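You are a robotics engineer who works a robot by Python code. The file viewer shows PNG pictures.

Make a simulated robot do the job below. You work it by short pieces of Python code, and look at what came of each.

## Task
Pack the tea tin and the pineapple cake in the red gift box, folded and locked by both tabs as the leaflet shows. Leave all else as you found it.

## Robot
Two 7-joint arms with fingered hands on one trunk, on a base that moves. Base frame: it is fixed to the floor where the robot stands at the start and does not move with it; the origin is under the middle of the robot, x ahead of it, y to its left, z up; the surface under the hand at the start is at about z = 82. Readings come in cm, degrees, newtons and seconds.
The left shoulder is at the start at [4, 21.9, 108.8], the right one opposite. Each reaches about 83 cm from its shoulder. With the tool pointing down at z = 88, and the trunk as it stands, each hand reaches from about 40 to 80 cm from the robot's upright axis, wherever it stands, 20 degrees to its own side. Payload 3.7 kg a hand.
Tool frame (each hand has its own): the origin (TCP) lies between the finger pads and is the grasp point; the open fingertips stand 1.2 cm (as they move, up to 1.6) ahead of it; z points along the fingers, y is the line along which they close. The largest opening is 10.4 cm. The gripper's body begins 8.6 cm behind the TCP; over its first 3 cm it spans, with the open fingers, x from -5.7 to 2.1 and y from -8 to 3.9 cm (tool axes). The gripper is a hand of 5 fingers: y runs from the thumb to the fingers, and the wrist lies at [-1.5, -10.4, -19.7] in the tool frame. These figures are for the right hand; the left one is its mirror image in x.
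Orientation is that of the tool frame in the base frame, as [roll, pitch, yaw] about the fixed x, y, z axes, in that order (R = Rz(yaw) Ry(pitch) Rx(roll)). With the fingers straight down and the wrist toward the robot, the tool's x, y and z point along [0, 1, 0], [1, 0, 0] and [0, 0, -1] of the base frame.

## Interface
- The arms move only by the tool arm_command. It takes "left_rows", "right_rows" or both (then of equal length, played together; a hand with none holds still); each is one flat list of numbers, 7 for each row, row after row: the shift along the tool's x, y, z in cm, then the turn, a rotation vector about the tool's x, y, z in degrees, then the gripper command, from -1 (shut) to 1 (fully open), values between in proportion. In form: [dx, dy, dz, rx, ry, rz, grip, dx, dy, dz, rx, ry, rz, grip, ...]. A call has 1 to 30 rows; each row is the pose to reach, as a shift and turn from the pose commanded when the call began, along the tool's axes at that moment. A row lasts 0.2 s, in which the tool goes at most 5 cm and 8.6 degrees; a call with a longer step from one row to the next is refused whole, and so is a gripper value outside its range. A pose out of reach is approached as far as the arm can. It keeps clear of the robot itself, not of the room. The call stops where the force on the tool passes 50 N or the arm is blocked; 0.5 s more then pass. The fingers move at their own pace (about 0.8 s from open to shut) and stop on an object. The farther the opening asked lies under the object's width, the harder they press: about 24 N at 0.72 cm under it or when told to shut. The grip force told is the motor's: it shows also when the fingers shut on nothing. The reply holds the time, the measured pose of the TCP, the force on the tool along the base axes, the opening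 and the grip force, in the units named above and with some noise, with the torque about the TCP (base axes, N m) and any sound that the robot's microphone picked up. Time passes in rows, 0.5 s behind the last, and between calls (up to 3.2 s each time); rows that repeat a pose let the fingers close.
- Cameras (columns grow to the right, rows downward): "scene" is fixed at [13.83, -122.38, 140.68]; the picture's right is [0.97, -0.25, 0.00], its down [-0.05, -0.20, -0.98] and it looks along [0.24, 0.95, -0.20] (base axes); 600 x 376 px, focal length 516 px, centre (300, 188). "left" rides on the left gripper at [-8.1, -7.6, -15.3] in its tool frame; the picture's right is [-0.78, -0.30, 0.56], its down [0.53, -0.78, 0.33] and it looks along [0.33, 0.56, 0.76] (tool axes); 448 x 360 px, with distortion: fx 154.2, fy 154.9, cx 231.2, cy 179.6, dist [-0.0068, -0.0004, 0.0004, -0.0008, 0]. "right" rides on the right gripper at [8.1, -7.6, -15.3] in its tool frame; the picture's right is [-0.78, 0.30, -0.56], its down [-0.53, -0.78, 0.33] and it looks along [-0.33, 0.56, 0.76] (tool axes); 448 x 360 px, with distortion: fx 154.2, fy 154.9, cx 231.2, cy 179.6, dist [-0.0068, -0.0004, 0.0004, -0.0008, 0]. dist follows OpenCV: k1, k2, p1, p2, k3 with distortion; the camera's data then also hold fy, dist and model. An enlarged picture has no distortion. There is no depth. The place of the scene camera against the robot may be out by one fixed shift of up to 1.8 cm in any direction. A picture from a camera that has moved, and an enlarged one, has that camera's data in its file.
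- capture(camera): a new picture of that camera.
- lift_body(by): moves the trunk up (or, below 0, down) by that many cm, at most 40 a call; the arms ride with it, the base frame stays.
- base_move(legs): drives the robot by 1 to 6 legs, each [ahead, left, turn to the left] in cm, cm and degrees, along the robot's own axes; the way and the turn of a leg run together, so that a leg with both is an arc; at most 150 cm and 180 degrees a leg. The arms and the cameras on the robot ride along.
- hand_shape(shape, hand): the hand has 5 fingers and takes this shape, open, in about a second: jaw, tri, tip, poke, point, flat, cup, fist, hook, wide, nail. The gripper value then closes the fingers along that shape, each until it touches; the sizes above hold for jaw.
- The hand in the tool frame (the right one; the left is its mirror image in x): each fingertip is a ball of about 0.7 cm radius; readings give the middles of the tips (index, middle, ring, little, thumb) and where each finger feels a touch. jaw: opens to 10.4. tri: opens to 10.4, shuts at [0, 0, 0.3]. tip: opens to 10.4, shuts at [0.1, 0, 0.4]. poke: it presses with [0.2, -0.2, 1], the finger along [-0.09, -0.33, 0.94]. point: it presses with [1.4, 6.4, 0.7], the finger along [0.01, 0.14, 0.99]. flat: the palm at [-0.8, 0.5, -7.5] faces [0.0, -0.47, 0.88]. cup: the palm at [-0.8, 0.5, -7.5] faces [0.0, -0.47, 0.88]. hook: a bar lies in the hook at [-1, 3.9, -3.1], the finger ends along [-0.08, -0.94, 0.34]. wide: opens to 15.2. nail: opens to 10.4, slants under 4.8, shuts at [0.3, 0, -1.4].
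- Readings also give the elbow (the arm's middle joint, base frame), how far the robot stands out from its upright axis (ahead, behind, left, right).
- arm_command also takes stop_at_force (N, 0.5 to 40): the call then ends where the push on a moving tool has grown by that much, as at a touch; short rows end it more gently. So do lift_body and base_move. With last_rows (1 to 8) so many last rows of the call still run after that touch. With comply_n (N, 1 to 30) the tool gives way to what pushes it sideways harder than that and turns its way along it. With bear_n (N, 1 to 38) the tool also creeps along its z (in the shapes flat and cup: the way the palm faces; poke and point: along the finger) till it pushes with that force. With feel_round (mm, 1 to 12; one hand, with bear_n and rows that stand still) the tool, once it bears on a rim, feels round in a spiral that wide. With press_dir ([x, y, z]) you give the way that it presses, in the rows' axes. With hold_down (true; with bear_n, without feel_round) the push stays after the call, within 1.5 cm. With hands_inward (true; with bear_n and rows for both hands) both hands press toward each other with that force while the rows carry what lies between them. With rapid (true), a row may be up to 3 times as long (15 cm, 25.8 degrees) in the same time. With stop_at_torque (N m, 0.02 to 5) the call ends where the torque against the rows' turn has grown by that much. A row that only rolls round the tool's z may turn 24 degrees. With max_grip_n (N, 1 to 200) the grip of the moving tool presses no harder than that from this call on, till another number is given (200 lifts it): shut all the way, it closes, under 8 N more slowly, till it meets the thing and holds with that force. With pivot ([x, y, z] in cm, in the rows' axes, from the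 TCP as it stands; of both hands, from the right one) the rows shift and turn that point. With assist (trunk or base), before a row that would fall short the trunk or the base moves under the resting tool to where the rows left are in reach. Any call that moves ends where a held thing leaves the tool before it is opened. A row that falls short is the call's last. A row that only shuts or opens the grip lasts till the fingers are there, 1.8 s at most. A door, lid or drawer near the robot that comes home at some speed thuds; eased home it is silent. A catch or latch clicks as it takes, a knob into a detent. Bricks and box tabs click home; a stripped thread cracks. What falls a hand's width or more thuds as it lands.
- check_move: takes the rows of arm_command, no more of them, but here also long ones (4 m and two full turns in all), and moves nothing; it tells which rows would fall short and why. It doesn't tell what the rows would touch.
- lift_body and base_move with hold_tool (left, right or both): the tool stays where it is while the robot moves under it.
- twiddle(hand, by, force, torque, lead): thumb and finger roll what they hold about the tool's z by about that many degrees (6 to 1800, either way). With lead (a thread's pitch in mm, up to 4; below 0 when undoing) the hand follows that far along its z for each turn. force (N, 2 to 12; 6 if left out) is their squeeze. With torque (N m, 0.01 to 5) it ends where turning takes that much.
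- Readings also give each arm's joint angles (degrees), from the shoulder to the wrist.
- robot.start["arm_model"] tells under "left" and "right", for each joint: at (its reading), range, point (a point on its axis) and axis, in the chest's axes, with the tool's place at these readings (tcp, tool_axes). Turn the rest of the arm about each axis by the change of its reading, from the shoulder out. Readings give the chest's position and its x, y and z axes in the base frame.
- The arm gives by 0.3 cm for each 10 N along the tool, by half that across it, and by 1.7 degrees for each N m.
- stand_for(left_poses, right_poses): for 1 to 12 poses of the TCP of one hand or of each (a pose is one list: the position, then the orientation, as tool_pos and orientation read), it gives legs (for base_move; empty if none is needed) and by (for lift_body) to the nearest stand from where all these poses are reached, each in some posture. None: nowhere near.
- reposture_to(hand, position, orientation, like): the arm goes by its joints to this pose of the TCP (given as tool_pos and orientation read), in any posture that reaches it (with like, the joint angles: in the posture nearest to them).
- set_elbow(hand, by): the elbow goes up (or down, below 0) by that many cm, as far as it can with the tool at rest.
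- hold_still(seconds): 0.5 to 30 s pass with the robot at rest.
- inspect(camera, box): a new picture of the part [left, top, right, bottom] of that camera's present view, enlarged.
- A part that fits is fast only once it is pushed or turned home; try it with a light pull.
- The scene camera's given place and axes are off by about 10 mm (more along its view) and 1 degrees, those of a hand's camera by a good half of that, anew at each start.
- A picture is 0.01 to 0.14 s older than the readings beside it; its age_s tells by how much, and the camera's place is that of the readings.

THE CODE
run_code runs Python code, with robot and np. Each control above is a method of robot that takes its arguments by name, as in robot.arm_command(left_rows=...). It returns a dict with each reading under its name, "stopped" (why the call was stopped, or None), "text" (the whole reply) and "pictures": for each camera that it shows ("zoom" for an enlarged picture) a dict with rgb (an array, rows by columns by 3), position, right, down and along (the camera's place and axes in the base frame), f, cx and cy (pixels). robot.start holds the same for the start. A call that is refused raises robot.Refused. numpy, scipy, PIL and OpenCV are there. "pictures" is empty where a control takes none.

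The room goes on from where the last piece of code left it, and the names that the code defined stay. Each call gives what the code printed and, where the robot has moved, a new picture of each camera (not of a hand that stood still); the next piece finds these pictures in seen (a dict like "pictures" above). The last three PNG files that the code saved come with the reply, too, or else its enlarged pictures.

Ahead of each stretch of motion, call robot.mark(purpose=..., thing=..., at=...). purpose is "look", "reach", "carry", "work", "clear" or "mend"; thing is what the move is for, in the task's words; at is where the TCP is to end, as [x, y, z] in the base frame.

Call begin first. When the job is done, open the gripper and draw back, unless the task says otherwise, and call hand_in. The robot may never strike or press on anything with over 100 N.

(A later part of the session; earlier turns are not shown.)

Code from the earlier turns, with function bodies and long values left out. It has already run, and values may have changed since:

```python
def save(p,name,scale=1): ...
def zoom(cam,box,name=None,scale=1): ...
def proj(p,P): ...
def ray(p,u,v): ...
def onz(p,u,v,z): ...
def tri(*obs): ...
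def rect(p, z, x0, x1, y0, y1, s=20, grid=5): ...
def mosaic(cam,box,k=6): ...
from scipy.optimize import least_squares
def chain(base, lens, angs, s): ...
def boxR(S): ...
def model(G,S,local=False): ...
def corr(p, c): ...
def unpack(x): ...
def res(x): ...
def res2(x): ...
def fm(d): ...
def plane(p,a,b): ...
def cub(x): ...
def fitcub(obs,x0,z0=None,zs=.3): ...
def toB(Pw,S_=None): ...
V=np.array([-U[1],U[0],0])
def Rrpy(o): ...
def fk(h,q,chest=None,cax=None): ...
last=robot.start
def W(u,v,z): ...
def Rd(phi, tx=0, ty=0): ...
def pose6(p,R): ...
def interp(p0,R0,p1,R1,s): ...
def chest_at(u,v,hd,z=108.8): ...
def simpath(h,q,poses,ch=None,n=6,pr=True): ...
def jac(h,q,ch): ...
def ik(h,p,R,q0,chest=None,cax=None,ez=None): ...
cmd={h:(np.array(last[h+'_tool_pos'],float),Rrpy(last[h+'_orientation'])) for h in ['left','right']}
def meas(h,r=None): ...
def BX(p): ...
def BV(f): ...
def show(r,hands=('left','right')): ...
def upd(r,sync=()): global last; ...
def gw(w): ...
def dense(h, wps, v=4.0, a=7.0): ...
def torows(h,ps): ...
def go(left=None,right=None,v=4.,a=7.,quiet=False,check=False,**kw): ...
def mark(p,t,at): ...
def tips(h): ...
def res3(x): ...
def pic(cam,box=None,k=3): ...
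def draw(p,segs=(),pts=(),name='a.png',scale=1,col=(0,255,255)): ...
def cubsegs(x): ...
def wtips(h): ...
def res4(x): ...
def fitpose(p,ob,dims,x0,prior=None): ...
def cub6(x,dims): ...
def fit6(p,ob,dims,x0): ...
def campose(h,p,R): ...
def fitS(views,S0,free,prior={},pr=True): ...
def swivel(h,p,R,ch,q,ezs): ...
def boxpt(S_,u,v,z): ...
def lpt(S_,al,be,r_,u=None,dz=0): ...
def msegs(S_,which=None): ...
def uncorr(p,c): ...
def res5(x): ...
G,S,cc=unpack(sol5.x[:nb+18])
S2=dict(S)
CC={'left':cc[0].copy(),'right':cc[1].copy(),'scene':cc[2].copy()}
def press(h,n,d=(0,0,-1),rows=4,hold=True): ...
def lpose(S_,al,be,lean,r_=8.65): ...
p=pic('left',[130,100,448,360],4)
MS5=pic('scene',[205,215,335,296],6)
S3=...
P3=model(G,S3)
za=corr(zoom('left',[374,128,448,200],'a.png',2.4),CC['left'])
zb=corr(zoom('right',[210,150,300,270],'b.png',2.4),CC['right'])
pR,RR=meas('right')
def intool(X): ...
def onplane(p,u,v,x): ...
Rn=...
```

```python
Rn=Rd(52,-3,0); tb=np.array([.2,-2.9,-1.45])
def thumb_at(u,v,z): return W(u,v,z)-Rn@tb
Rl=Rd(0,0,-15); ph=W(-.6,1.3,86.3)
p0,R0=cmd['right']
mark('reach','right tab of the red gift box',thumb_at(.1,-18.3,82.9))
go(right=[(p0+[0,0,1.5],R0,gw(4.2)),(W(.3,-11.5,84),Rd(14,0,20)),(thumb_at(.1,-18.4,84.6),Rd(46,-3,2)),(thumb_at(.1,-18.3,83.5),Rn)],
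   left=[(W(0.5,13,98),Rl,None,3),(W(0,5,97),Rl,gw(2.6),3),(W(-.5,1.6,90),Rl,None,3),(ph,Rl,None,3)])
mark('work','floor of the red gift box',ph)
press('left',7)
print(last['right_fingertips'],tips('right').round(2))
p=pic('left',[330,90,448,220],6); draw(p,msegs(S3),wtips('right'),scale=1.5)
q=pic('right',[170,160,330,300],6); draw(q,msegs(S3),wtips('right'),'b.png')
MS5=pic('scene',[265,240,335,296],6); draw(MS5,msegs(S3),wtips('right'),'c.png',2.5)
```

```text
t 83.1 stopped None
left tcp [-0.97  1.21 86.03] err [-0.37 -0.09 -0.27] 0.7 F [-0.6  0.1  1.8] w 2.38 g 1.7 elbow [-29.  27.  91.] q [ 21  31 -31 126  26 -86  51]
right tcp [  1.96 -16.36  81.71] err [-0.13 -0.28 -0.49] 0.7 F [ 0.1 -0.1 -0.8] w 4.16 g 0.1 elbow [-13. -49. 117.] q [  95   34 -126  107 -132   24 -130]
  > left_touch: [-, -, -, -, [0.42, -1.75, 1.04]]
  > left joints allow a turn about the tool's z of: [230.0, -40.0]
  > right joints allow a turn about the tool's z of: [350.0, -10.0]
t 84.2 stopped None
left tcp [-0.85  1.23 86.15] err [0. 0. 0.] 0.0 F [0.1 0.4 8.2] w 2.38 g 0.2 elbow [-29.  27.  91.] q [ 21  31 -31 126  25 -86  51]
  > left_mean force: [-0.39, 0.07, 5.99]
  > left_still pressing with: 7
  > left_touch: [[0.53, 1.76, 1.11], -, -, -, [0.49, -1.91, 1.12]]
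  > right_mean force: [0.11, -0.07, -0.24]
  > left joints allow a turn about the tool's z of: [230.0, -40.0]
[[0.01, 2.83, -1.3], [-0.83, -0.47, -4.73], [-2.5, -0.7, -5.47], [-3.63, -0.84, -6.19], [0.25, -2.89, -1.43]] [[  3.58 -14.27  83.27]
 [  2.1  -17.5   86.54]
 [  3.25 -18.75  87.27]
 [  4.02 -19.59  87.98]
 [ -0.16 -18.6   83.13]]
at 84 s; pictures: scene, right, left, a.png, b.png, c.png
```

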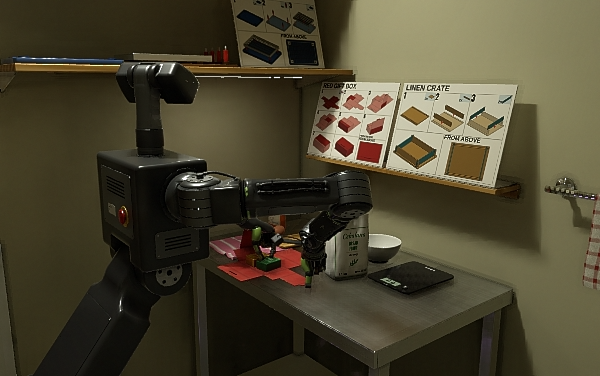

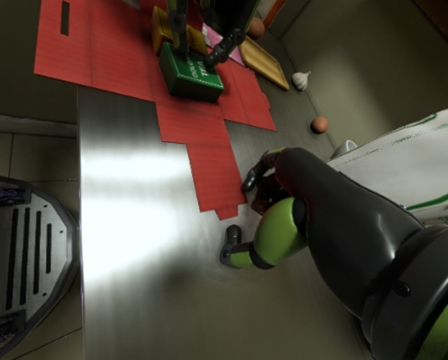

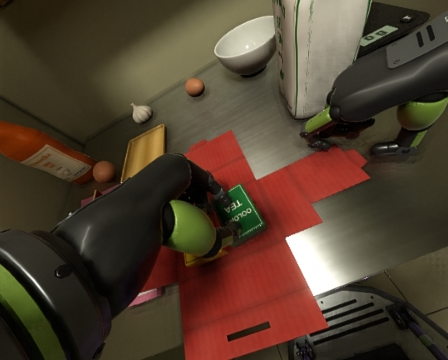

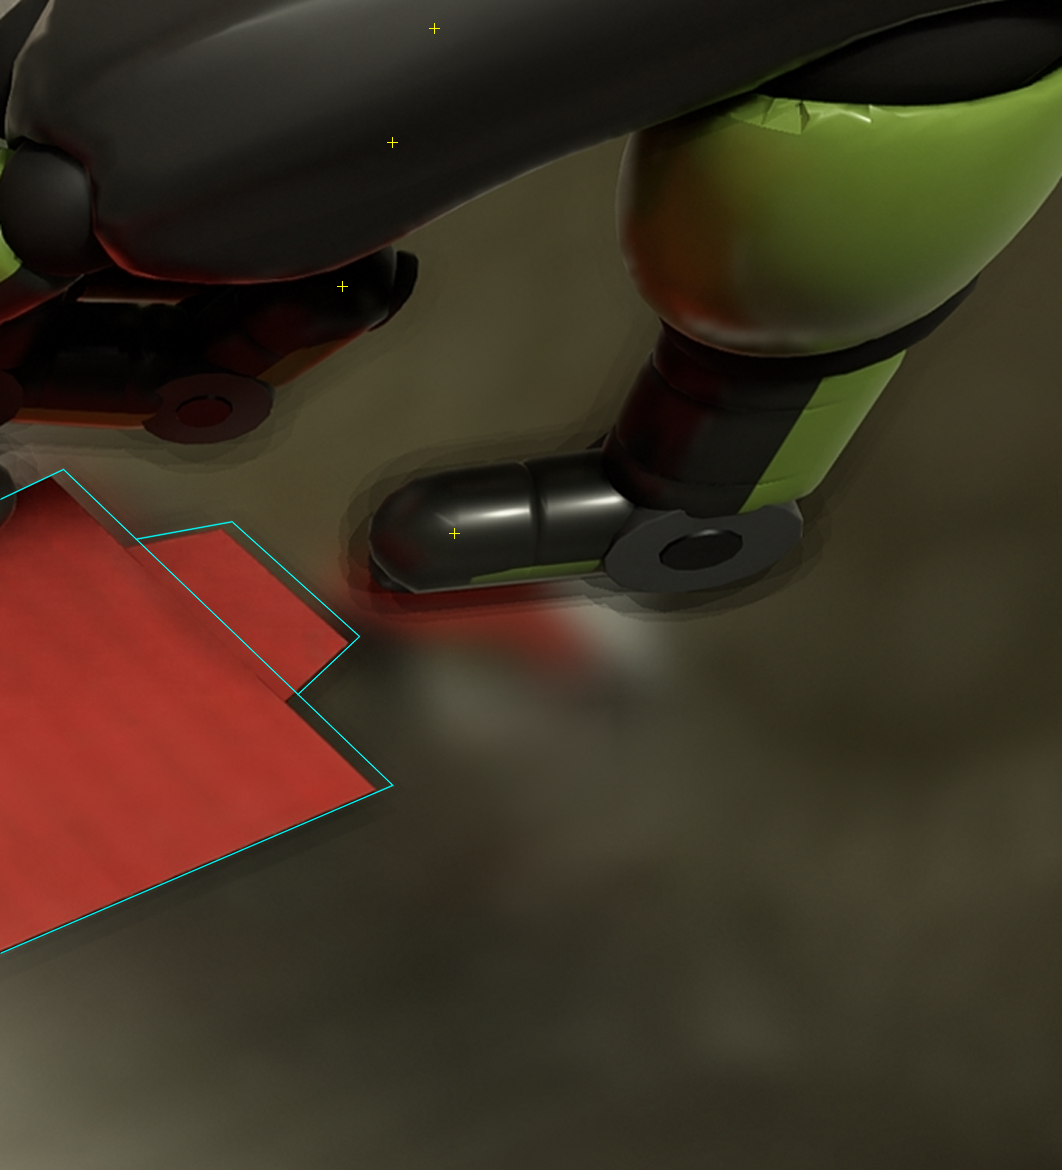

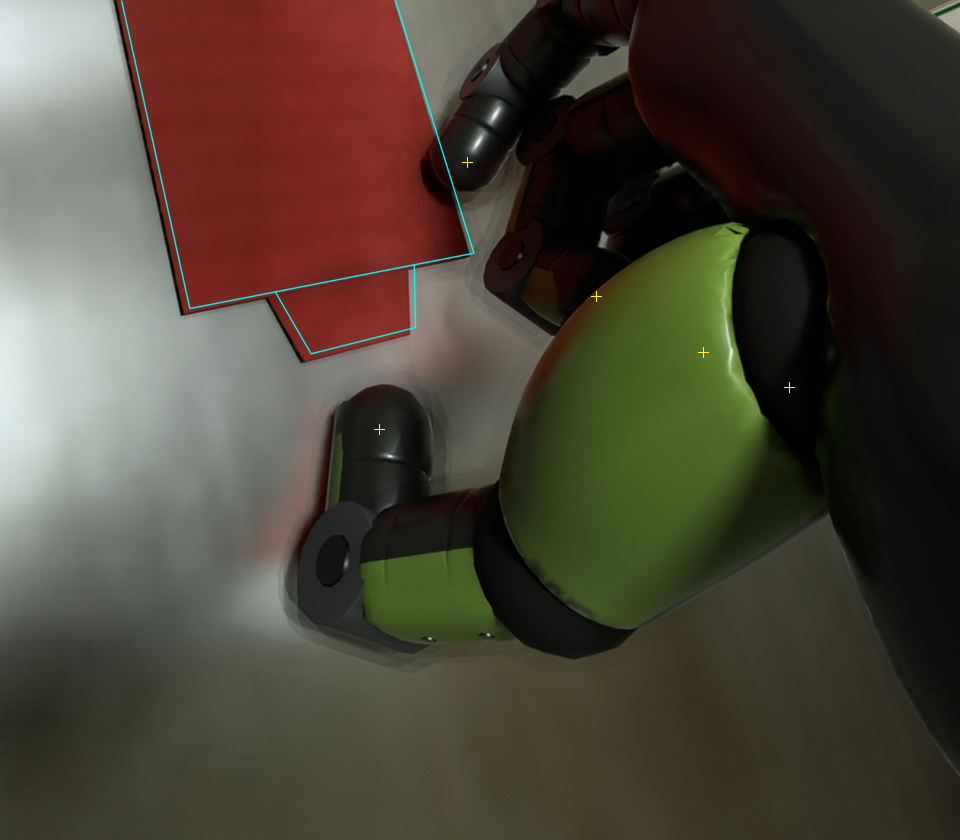

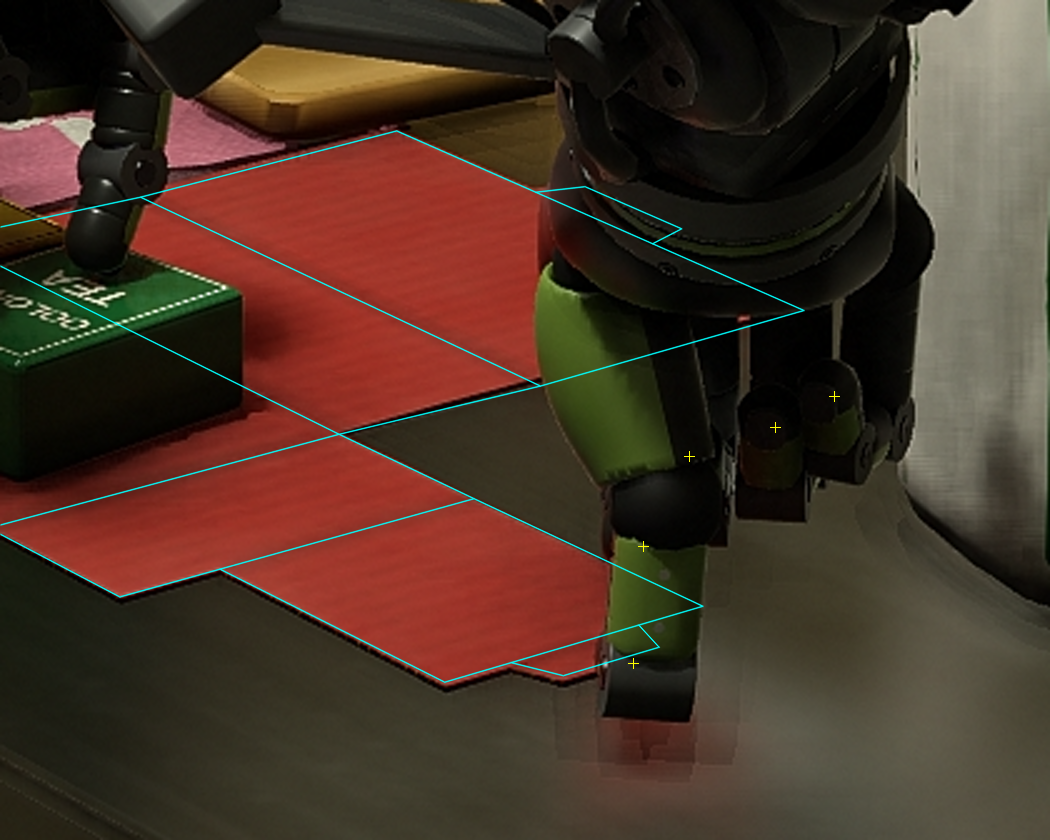

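```python
S3.update(rw=0,rf=0,rt=0,bw=0,bl=0,bt=0,fw=0,fl=0)
S4=fitS([(q,dict(RFF=(184,314),RTbF=(270,297),RTtF=(304,361),RTtB=(410,333),RTbB=(409,268),RFB=(468,256)),1.5),(p,{k:(u/1.5,v/1.5) for k,(u,v) in dict(RFF=(376,790),RTbF=(287,700),RTtF=(347,642),RTtB=(222,528),RTbB=(126,547),RFB=(53,477)).items()},2)],S3,['x','y','z','yaw'],dict(yaw=(23.04,.2)))
P4=model(G,S4)
for k in ['RTbF','RTbB','RTtF','RTtB']: print(k,BX(P4[k]).round(2),end='; ')
vc=BX((P4['RTbF']+P4['RTbB'])/2)[1]; print(vc)
cmd['right']=meas('right')
Rn=Rd(52,-5,0); tb=np.array([.2,-2.89,-1.43])
mark('work','right tab of the red gift box',thumb_at(.15,vc-1.67,82.9))
go(right=[(thumb_at(.15,vc-2.4,83.0),Rn)],quiet=True)
dn=[float(x) for x in Rn.T@np.array([0,0,-1.])]
r=go(right=[(cmd['right'][0],Rn,None,3),(cmd['right'][0]+V*.72,Rn,None,4)],bear_n=2.5,press_dir=dn)
print(tips('right').round(2))
p=pic('left',[340,120,420,200],6); save(p,'a.png',2.2)
q=pic('right',[190,180,270,260],6); save(q,'b.png',2.2)
```

```text
x=40.87 y=35.31 z=82.20 yaw=23.10 | centre [-0.51  3.97 82.2 ] turn -0.4 rms 0.9 max 2.1
RTbF [ -1.   -15.98  82.19]; RTbB [  2.19 -16.    82.19]; RTtF [ -0.61 -17.13  82.19]; RTtB [  1.78 -17.15  82.19]; -15.987529457943646
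t 86.5 stopped None
right tcp [  2.13 -15.44  81.54] err [0. 0. 0.] 0.0 F [-1.5 -3.6  3.5] w 4.17 g 0.1 elbow [-13. -49. 116.] q [  92   34 -124  106 -135   23 -129]
  > left_still pressing with: 7
  > left_touch: [[0.46, 1.72, 1.11], -, -, -, [0.52, -1.98, 1.14]]
  > right_touch: [-, -, -, -, [0.17, -2.89, -0.71]]
  > right joints allow a turn about the tool's z of: [360.0, -30.0]
[[  3.8  -13.29  83.05]
 [  2.28 -16.61  86.22]
 [  3.42 -17.86  86.94]
 [  4.19 -18.71  87.64]
 [  0.2  -17.71  82.75]]
at 86 s; pictures: scene, right, a.png, b.png
```

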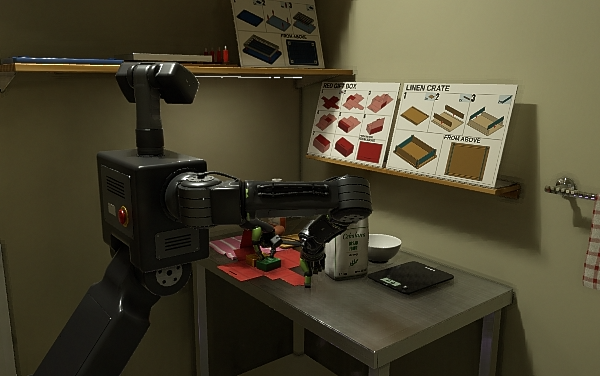

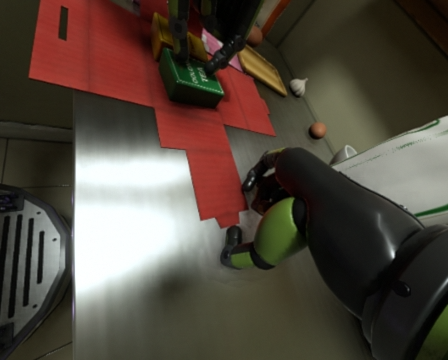

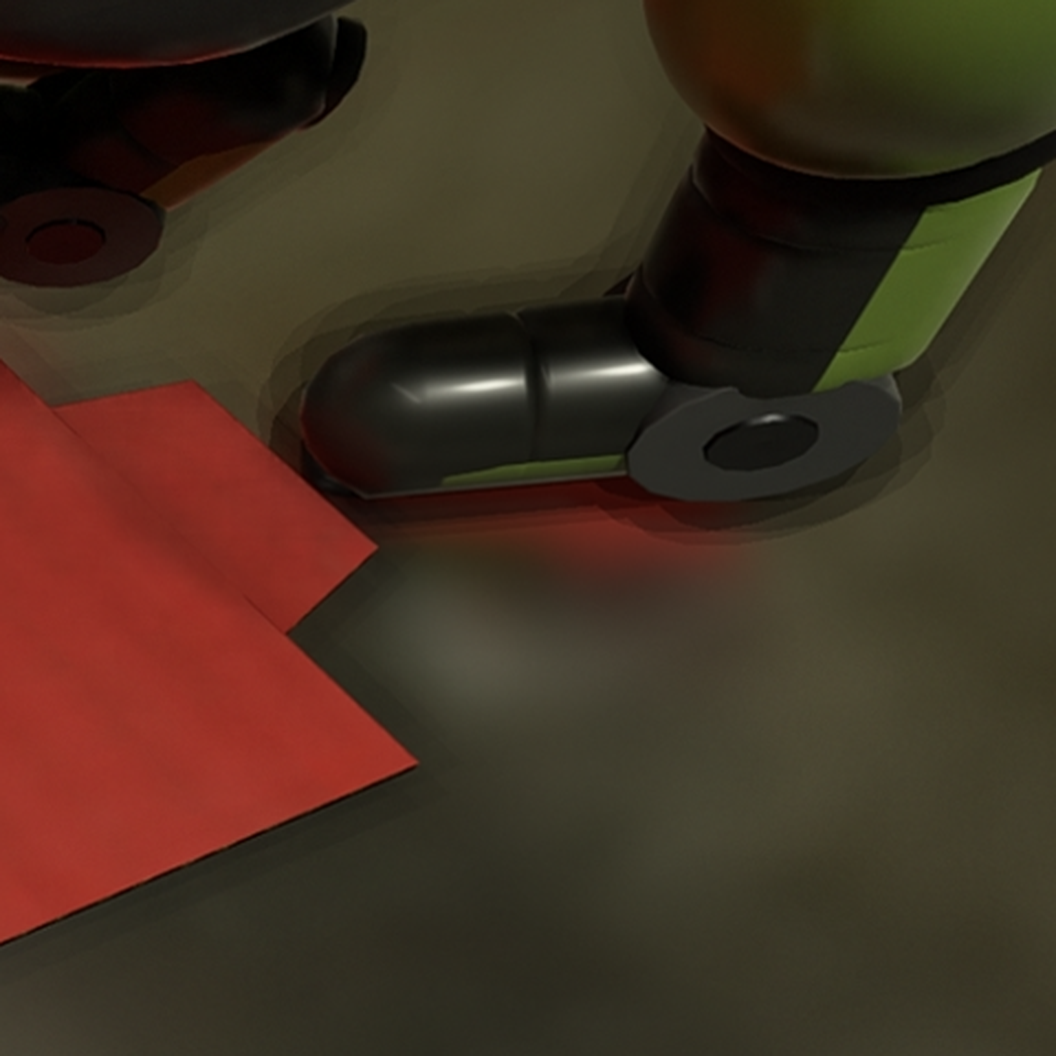

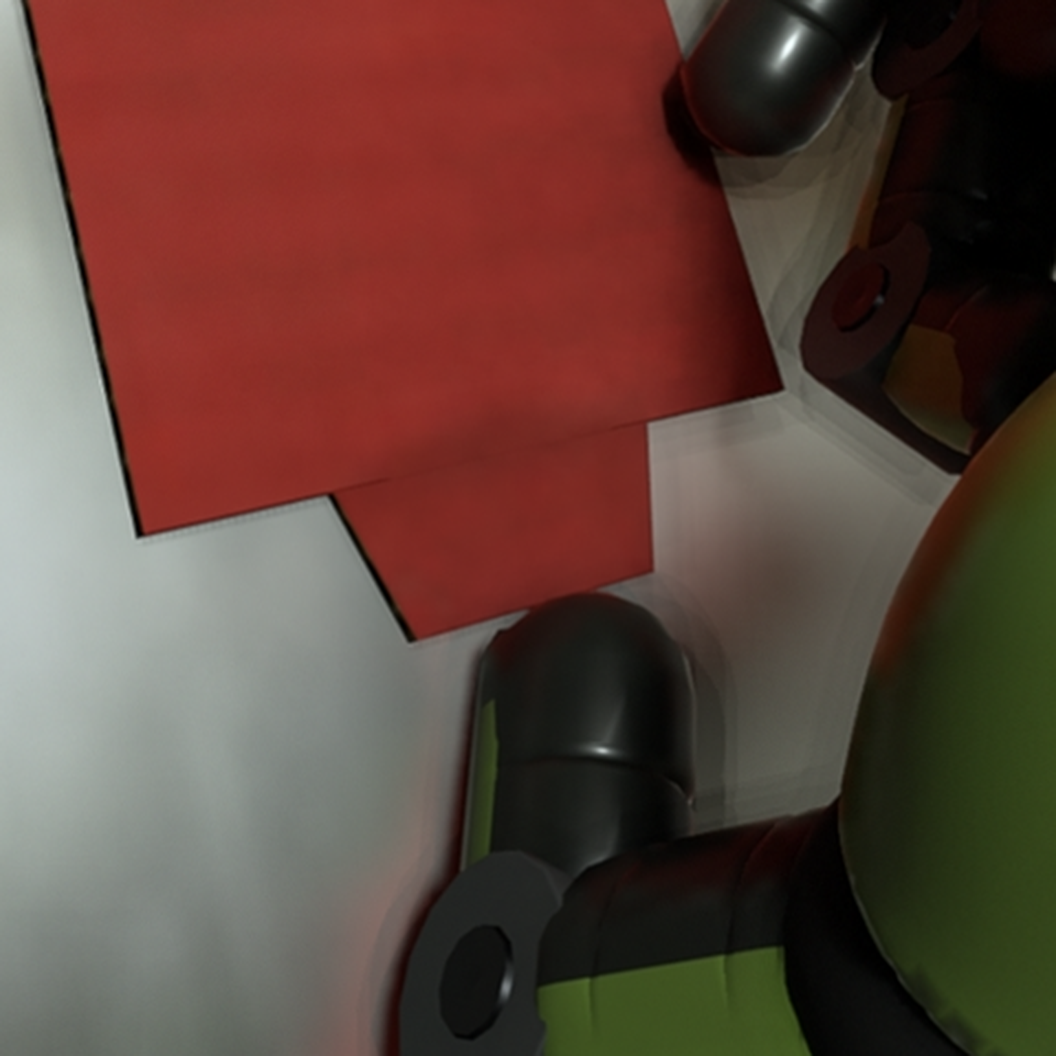

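```python
p0,R0=cmd['right']
mark('mend','right tab of the red gift box',p0+[0,0,1.3])
go(right=[(p0-V*.25+[0,0,1.0]+R0[:,1]*.3,R0,None,1),(p0-V*.25+[0,0,1.3]+R0[:,1]*.55,R0,gw(5.6),1),(p0-V*.25+[0,0,1.3]+R0[:,1]*.55,R0,None,2)])
print(last['right_fingertips'],tips('right').round(2))
p=pic('left',[340,110,440,200],6); save(p,'a.png',1.8)
q=pic('right',[190,150,300,290],6); save(q,'b.png',1.3)
```

```text
t 87.4 stopped None
right tcp [  2.49 -15.18  82.77] err [ 0.02  0.07 -0.11] 0.1 F [0.6 0.5 0.6] w 5.59 g 0.0 elbow [-13. -49. 117.] q [  94   34 -124  106 -133   23 -129]
  > left_mean force: [-0.62, 0.13, 6.27]
  > left_still pressing with: 7
  > left_touch: [[0.5, 1.77, 1.05], -, -, -, [0.46, -2.0, 1.09]]
  > right_mean force: [0.09, -0.25, -0.27]
  > right joints allow a turn about the tool's z of: [350.0, -10.0]
[[-0.03, 3.51, -0.74], [-0.83, -0.47, -4.73], [-2.5, -0.7, -5.47], [-3.63, -0.84, -6.19], [0.09, -3.61, -0.92]] [[  4.64 -12.49  83.78]
 [  2.64 -16.36  87.45]
 [  3.78 -17.62  88.16]
 [  4.55 -18.47  88.87]
 [  0.16 -18.02  83.4 ]]
at 87 s; pictures: scene, right, a.png, b.png
```

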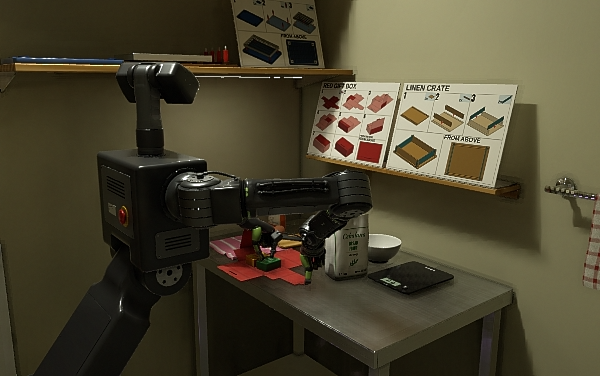

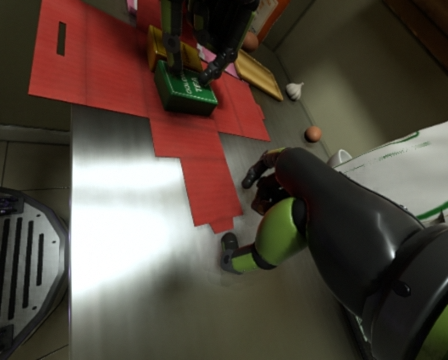

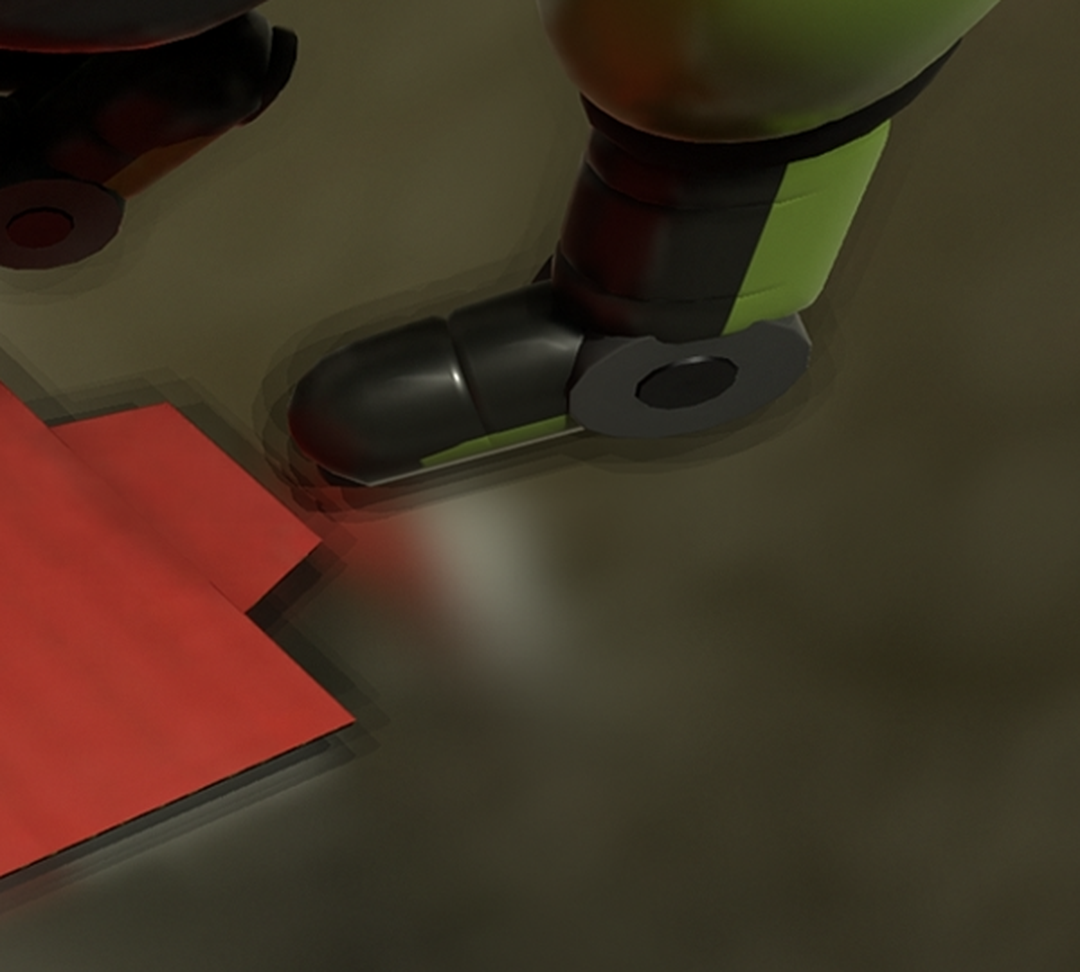

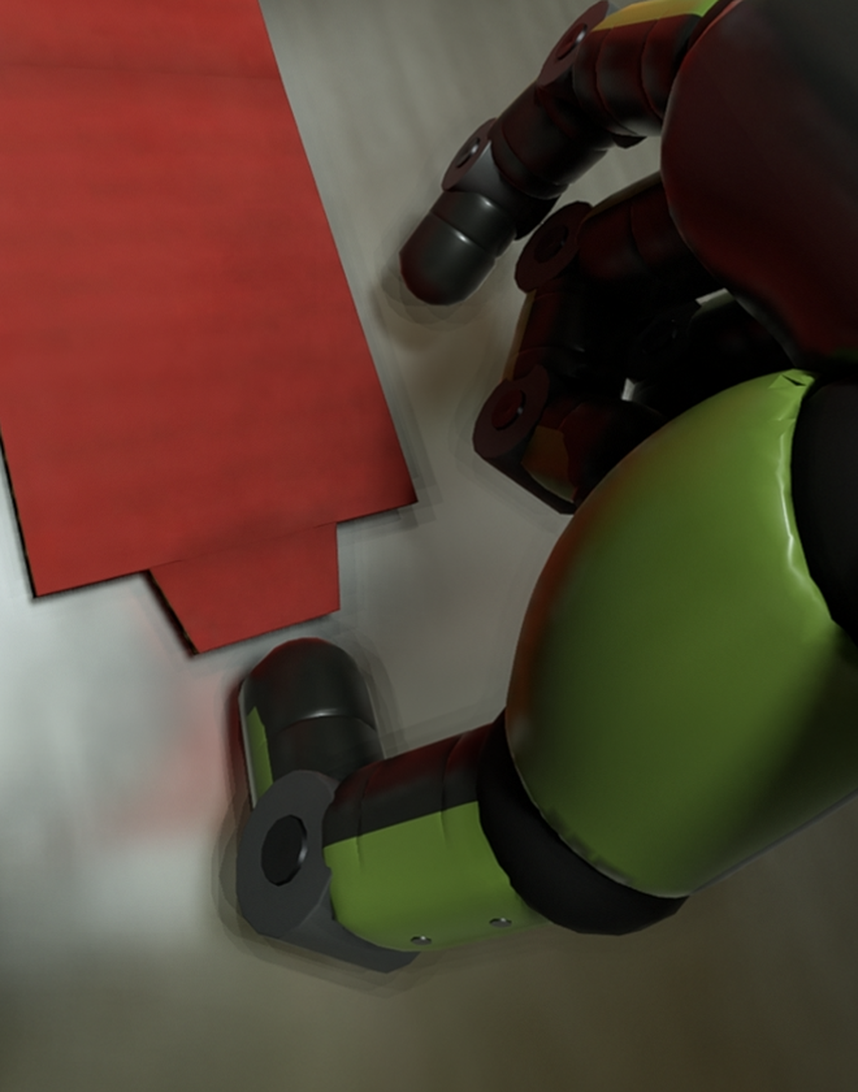

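```python
def sc(o,s): return {k:(u/s,v/s) for k,(u,v) in o.items()}
S5=fitS([(q,sc(dict(RFF=(36,595),RTbF=(152,568),RTtF=(197,654),RTtB=(340,609),RTbB=(336,522),RFB=(416,502)),1.3),1.5),(p,sc(dict(RFF=(356,718),RTbF=(244,612),RTtF=(322,541),RTtB=(168,403),RTbB=(48,427)),1.8),2)],S4,['rw','rf','rt','x','y'],dict(rw=(0,1),rt=(0,3),x=(S4['x'],.08),y=(S4['y'],.08)))
P5=model(G,S5)
for k in ['RTbF','RTbB','RTtF','RTtB']: print(k,BX(P5[k]).round(2),end='; ')
pR,RR=meas('right')
X,e=tri((p,687/1.8,382/1.8),(q,284/1.3,849/1.3)); print('IP',intool(X),e)
X,e=tri((p,368/1.8,410/1.8),(q,305/1.3,700/1.3)); print('ball',intool(X),e,BX(X))
```

```text
rw=-0.03 rf=2.41 rt=0.06 x=40.80 y=35.35 | centre [-0.56  4.03 82.2 ] turn -0.4 rms 1.4 max 3.4
RTbF [ -1.06 -15.91  82.5 ]; RTbB [  2.13 -15.93  82.51]; RTtF [ -0.67 -17.06  82.55]; RTtB [  1.73 -17.08  82.56]; IP [ 0.59 -5.49 -2.35] [0.07, 0.07]
ball [-0.   -3.57 -0.83] [0.06, 0.06] [  0.26536096 -18.04474813  83.32120228]
at 87 s; pictures: none, as the robot has not moved
```

```python
zt=82.05; vc=-15.92
tb=np.array([.09,-3.61,-.92]); ib=np.array([-.03,3.51,-.74])
def tabpose(s,h,hi,u=-.6,phi=57):
    f=lambda tx:(Rd(phi,tx[0],0)@(ib-tb))[2]-(hi-h)
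    tx=least_squares(f,[0.]).x[0]; R=Rd(phi,tx,0)
    return (W(u,vc-s,zt+h)-R@tb,R)
cmd['right']=meas('right')
mark('work','right tab of the red gift box',tabpose(.85,1.62,.9)[0])
r=go(right=[tabpose(2.3,1.0,1.5),tabpose(2.15,.8,1.3),tabpose(1.8,.78,1.25),tabpose(1.65,.85,.9),tabpose(1.55,1.12,.88),tabpose(1.28,1.42,.88),tabpose(.9,1.6,.9)],v=.3,a=3)
print(tips('right').round(2))
p=pic('left',[335,110,435,200],6); save(p,'a.png',1.8)
q=pic('right',[180,170,280,290],6); save(q,'b.png',1.4)
```

```text
t 90.4 stopped None
right tcp [  1.42 -13.94  82.45] err [ 0.02 -0.04 -0.02] 0.5 F [-0.7 -0.2 -0.5] w 5.56 g 0.1 elbow [-11. -44. 121.] q [ 102   24 -133  103 -110   21 -143]
  > left_still pressing with: 7
  > left_touch: [[0.53, 1.79, 1.14], -, -, -, [0.54, -2.01, 1.18]]
  > right joints allow a turn about the tool's z of: [340.0, 0.0]
[[  3.38 -10.98  82.96]
 [  2.05 -14.54  87.2 ]
 [  3.35 -15.6   87.94]
 [  4.25 -16.3   88.66]
 [ -0.51 -16.95  83.6 ]]
at 90 s; pictures: scene, right, a.png, b.png
```

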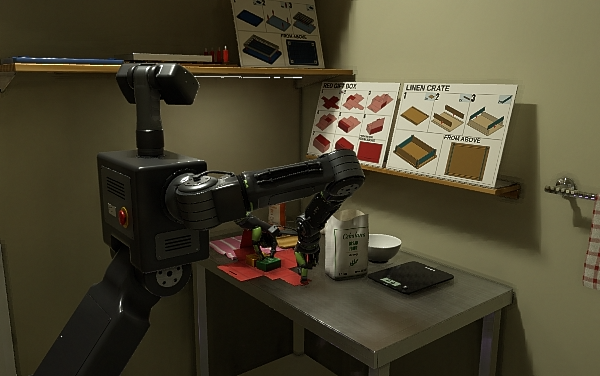

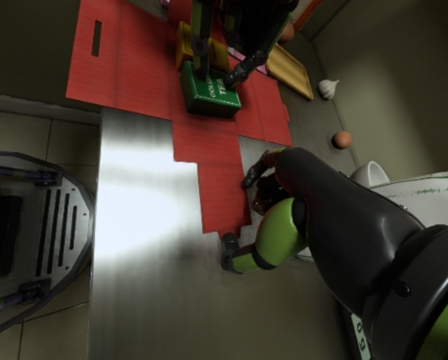

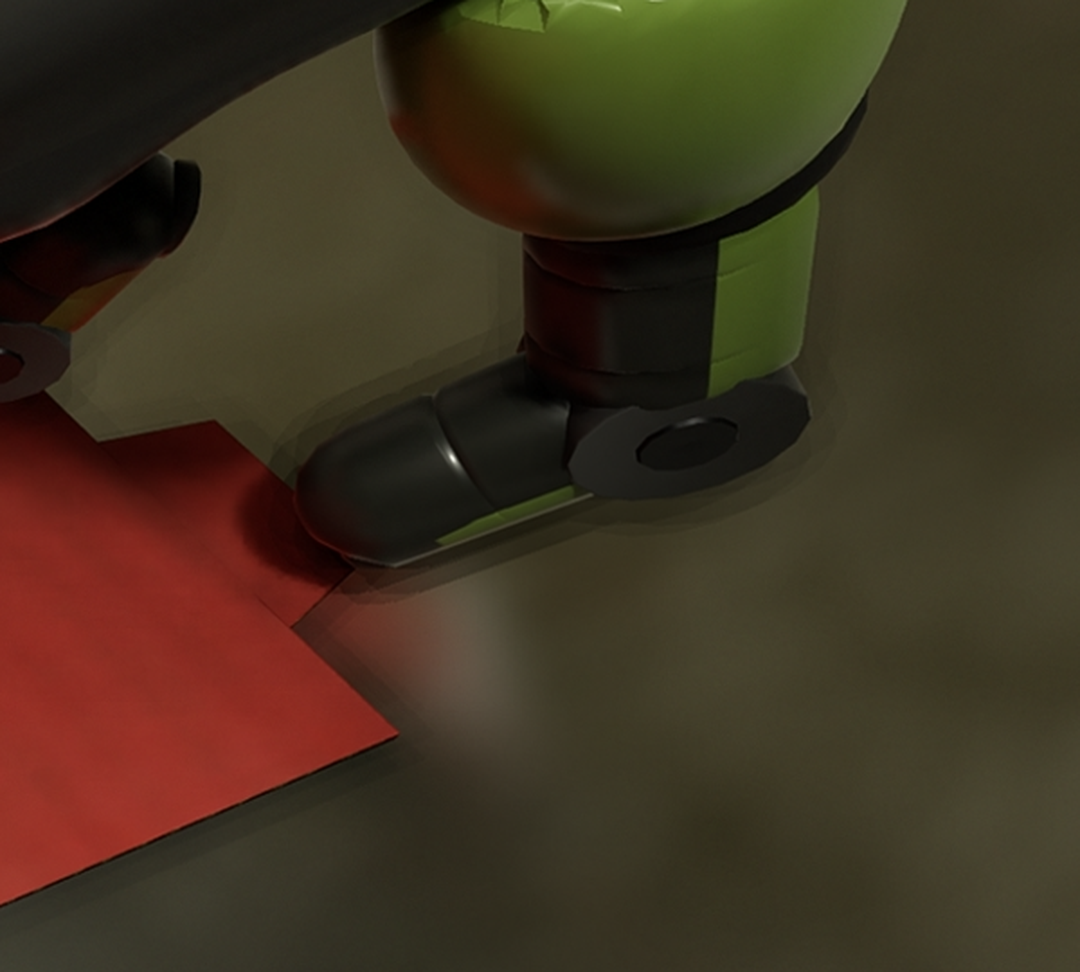

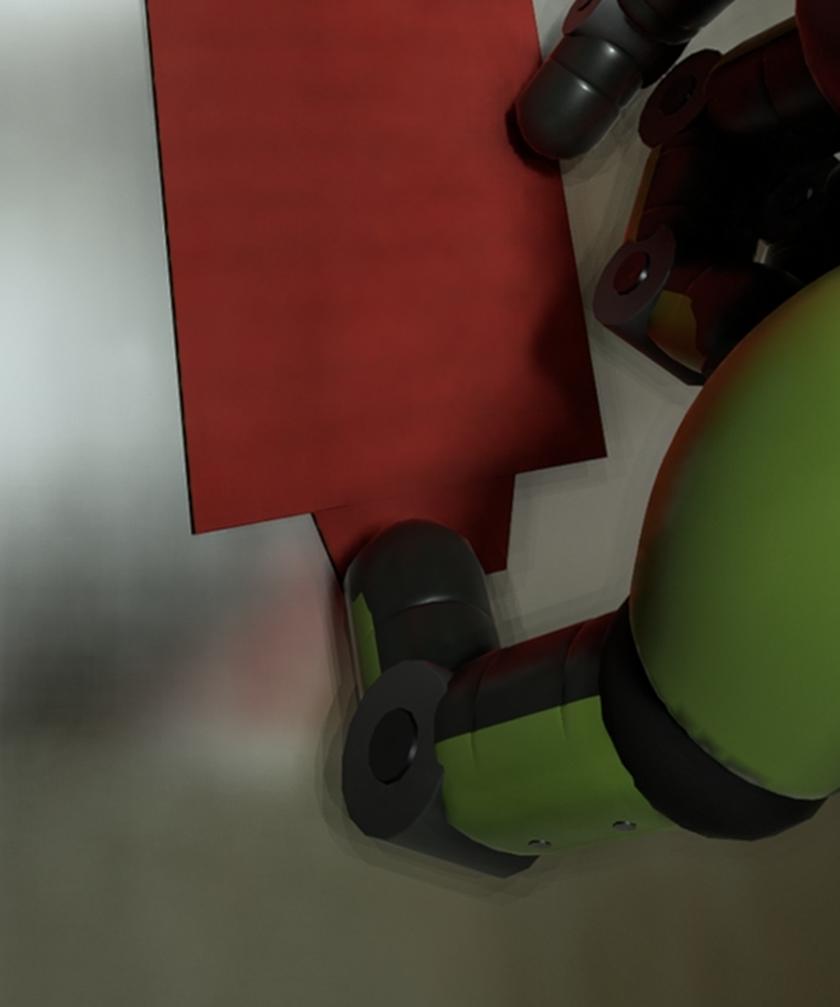

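```python
S5=fitS([(q,sc(dict(RFF=(194,533),RTbF=(314,512),RTtB=(506,569),RTbB=(515,474),RFB=(607,456)),1.4),1.5),(p,sc(dict(RFF=(398,734),RTbF=(291,627),RTtF=(354,568),RTtB=(215,421),RTbB=(100,441)),1.8),2)],S4,['rw','rf','rt','x','y'],dict(rw=(0,1),x=(S4['x'],.1),y=(S4['y'],.1)))
P5=model(G,S5)
for k in ['RTbF','RTbB','RTtF','RTtB']: print(k,BX(P5[k]).round(2),end='; ')
MS5=pic('scene',[285,260,325,292],6); draw(MS5,msegs(S5),wtips('right'),'c.png',4)
```

```text
rw=-0.00 rf=-0.36 rt=0.84 x=40.90 y=35.31 | centre [-0.48  3.96 82.2 ] turn -0.4 rms 1.0 max 2.4
RTbF [ -0.98 -15.99  82.14]; RTbB [  2.22 -16.01  82.15]; RTtF [ -0.58 -17.14  82.15]; RTtB [  1.81 -17.16  82.16];
at 90 s; pictures: c.png
```

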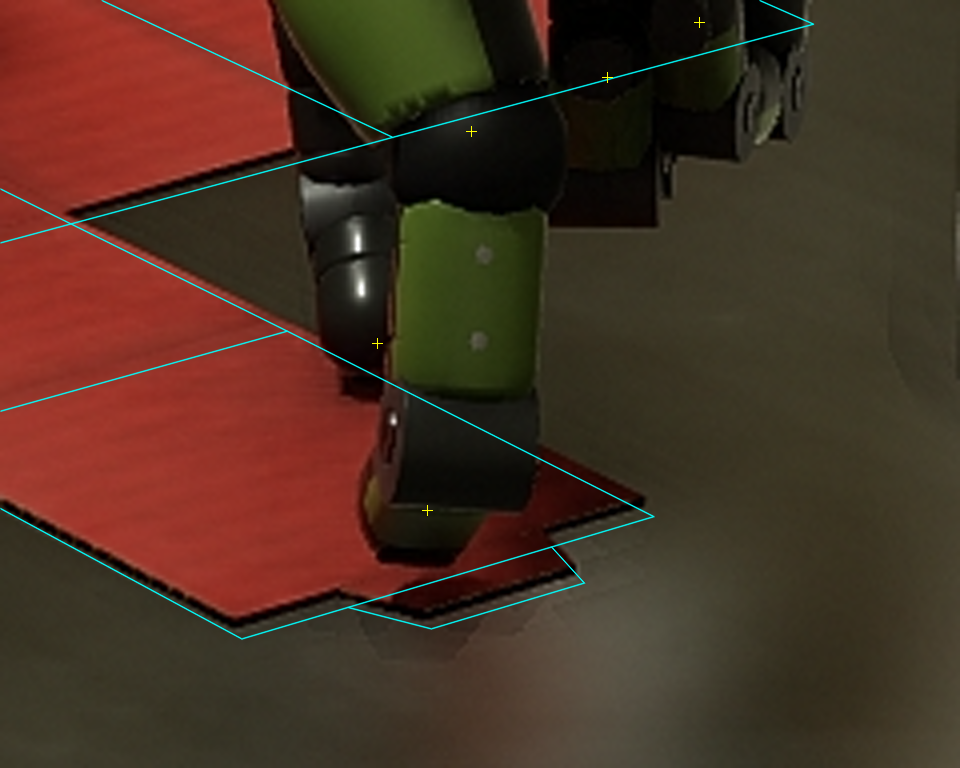

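```python
vc=-16.0
def tabpose(s,h,hi,u=-.05,phi=60):
    f=lambda tx:(Rd(phi,tx[0],0)@(ib-tb))[2]-(hi-h)
    tx=least_squares(f,[0.]).x[0]; R=Rd(phi,tx,0)
    return (W(u,vc-s,zt+h)-R@tb,R)
mark('mend','right tab of the red gift box',tabpose(1.55,.8,1.1)[0])
go(right=[tabpose(1.9,1.5,1.4),tabpose(2.25,1.1,1.4),tabpose(2.25,.88,1.2)],v=.6,a=4,quiet=True)
p0,R0=cmd['right']; dn=[float(x) for x in R0.T@np.array([0,0,-1.])]
r=go(right=[(p0,R0,None,3),(p0+V*.68,R0,None,4)],bear_n=3,press_dir=dn)
print(tips('right').round(2))
p=pic('left',[335,110,435,200],6); save(p,'a.png',1.8)
q=pic('right',[180,170,280,290],6); save(q,'b.png',1.4)
MS5=pic('scene',[285,260,325,292],6); save(MS5,'c.png',4)
```

```text
t 93.6 stopped None
right tcp [  1.81 -14.55  82.38] err [0. 0. 0.] 0.0 F [-0.8 -2.8  5. ] w 5.56 g 0.0 elbow [-12. -47. 118.] q [  97   31 -129  104 -121   16 -143]
  > left_still pressing with: 7
  > left_touch: [[0.52, 1.77, 1.11], -, -, -, [0.49, -1.99, 1.11]]
  > right_touch: [-, -, -, -, [-0.39, -3.43, 0.11]]
  > right joints allow a turn about the tool's z of: [360.0, -10.0]
[[ 3.570e+00 -1.158e+01  8.338e+01]
 [ 2.130e+00 -1.568e+01  8.706e+01]
 [ 3.430e+00 -1.677e+01  8.777e+01]
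 [ 4.320e+00 -1.750e+01  8.848e+01]
 [ 2.000e-02 -1.789e+01  8.299e+01]]
at 94 s; pictures: scene, right, a.png, b.png, c.png
```

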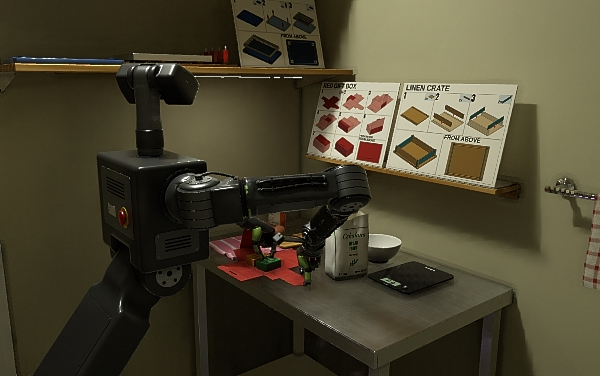

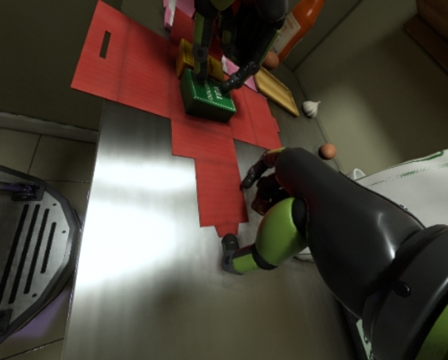

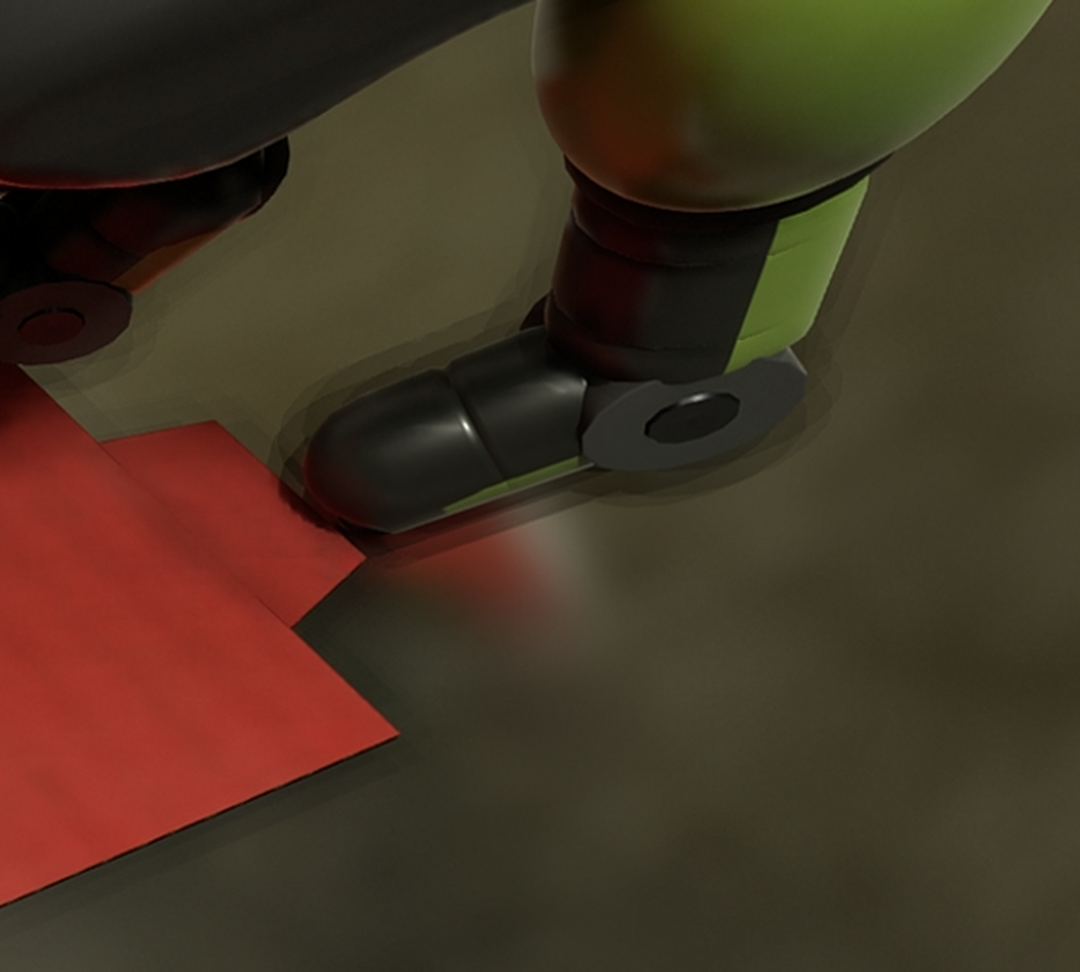

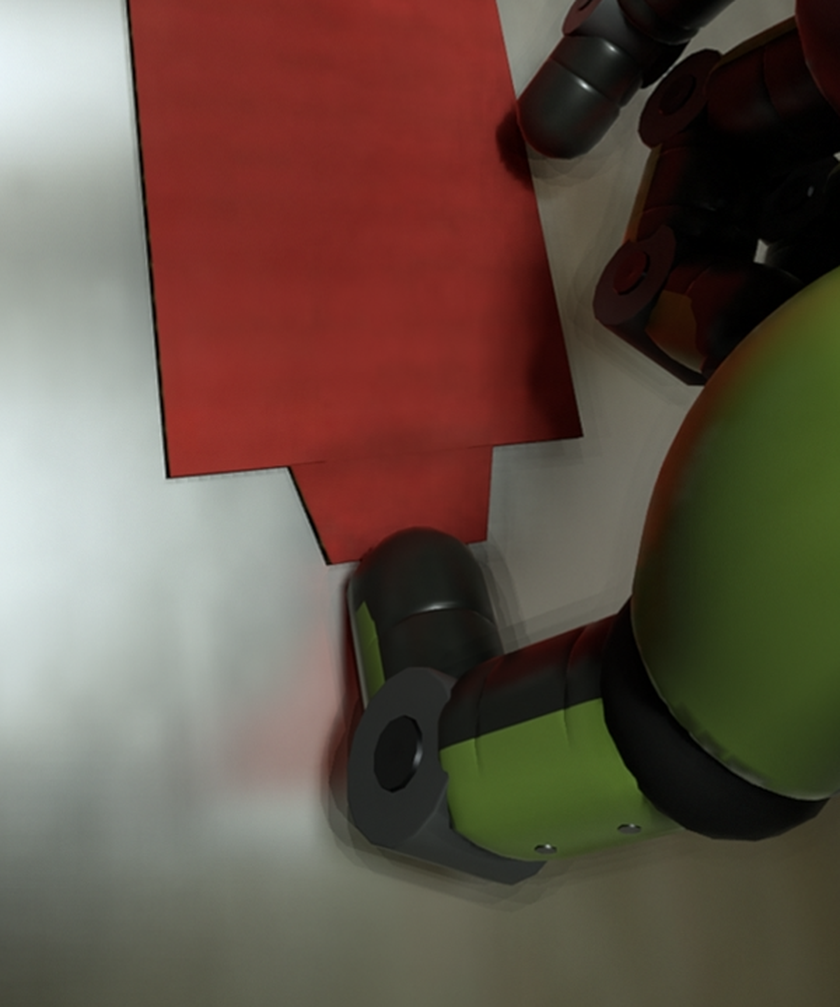

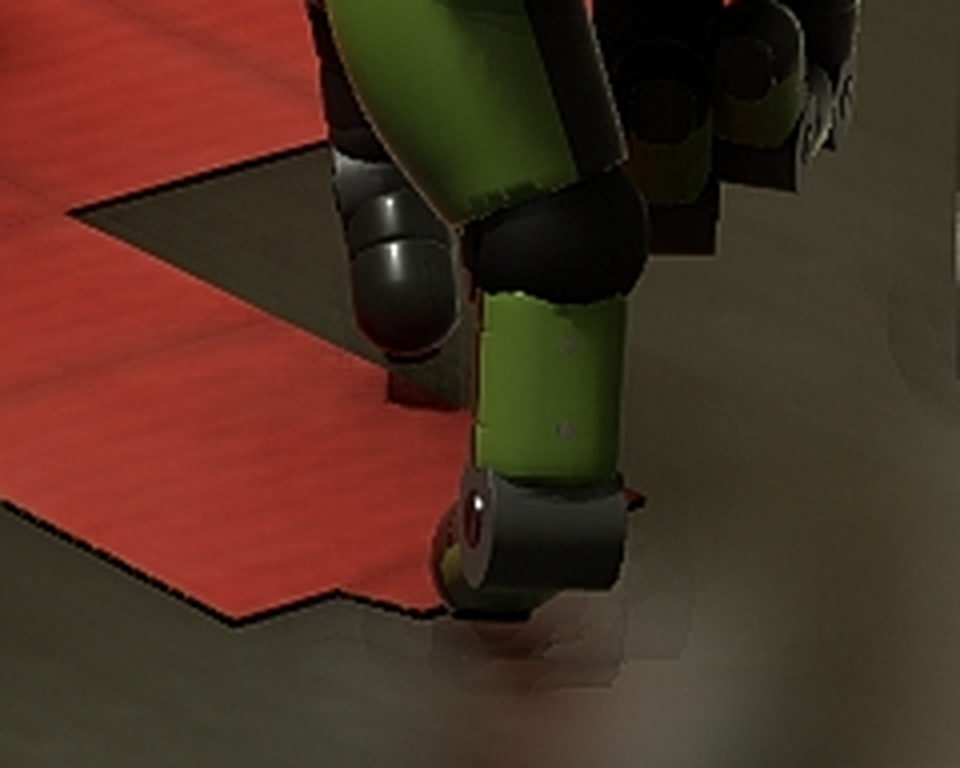

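```python
p0,R0=cmd['right']; dn=[float(x) for x in R0.T@np.array([0,0,-1.])]
mark('work','right tab of the red gift box',p0+V*.7)
r=go(right=[(p0+V*.7,R0,None,5)],bear_n=3,press_dir=dn)
print(tips('right').round(2))
p=pic('left',[335,110,435,200],6); save(p,'a.png',1.8)
q=pic('right',[180,170,280,290],6); save(q,'b.png',1.4)
MS5=pic('scene',[285,260,325,292],6); save(MS5,'c.png',4)
```

```text
t 95.1 stopped None
right tcp [  1.73 -14.1   82.34] err [0. 0. 0.] 0.0 F [-0.5 -7.3  4.5] w 5.6 g 0.1 elbow [-12. -47. 118.] q [  97   30 -128  104 -121   16 -143]
  > left_still pressing with: 7
  > left_touch: [[0.62, 1.86, 1.09], -, -, -, [0.63, -1.97, 1.07]]
  > right_touch: [-, -, -, -, [0.16, -3.48, -0.02]]
  > right joints allow a turn about the tool's z of: [360.0, -10.0]
[[ 3.490e+00 -1.113e+01  8.333e+01]
 [ 2.060e+00 -1.522e+01  8.702e+01]
 [ 3.370e+00 -1.630e+01  8.774e+01]
 [ 4.250e+00 -1.704e+01  8.844e+01]
 [-6.000e-02 -1.744e+01  8.296e+01]]
at 95 s; pictures: scene, a.png, b.png, c.png
```

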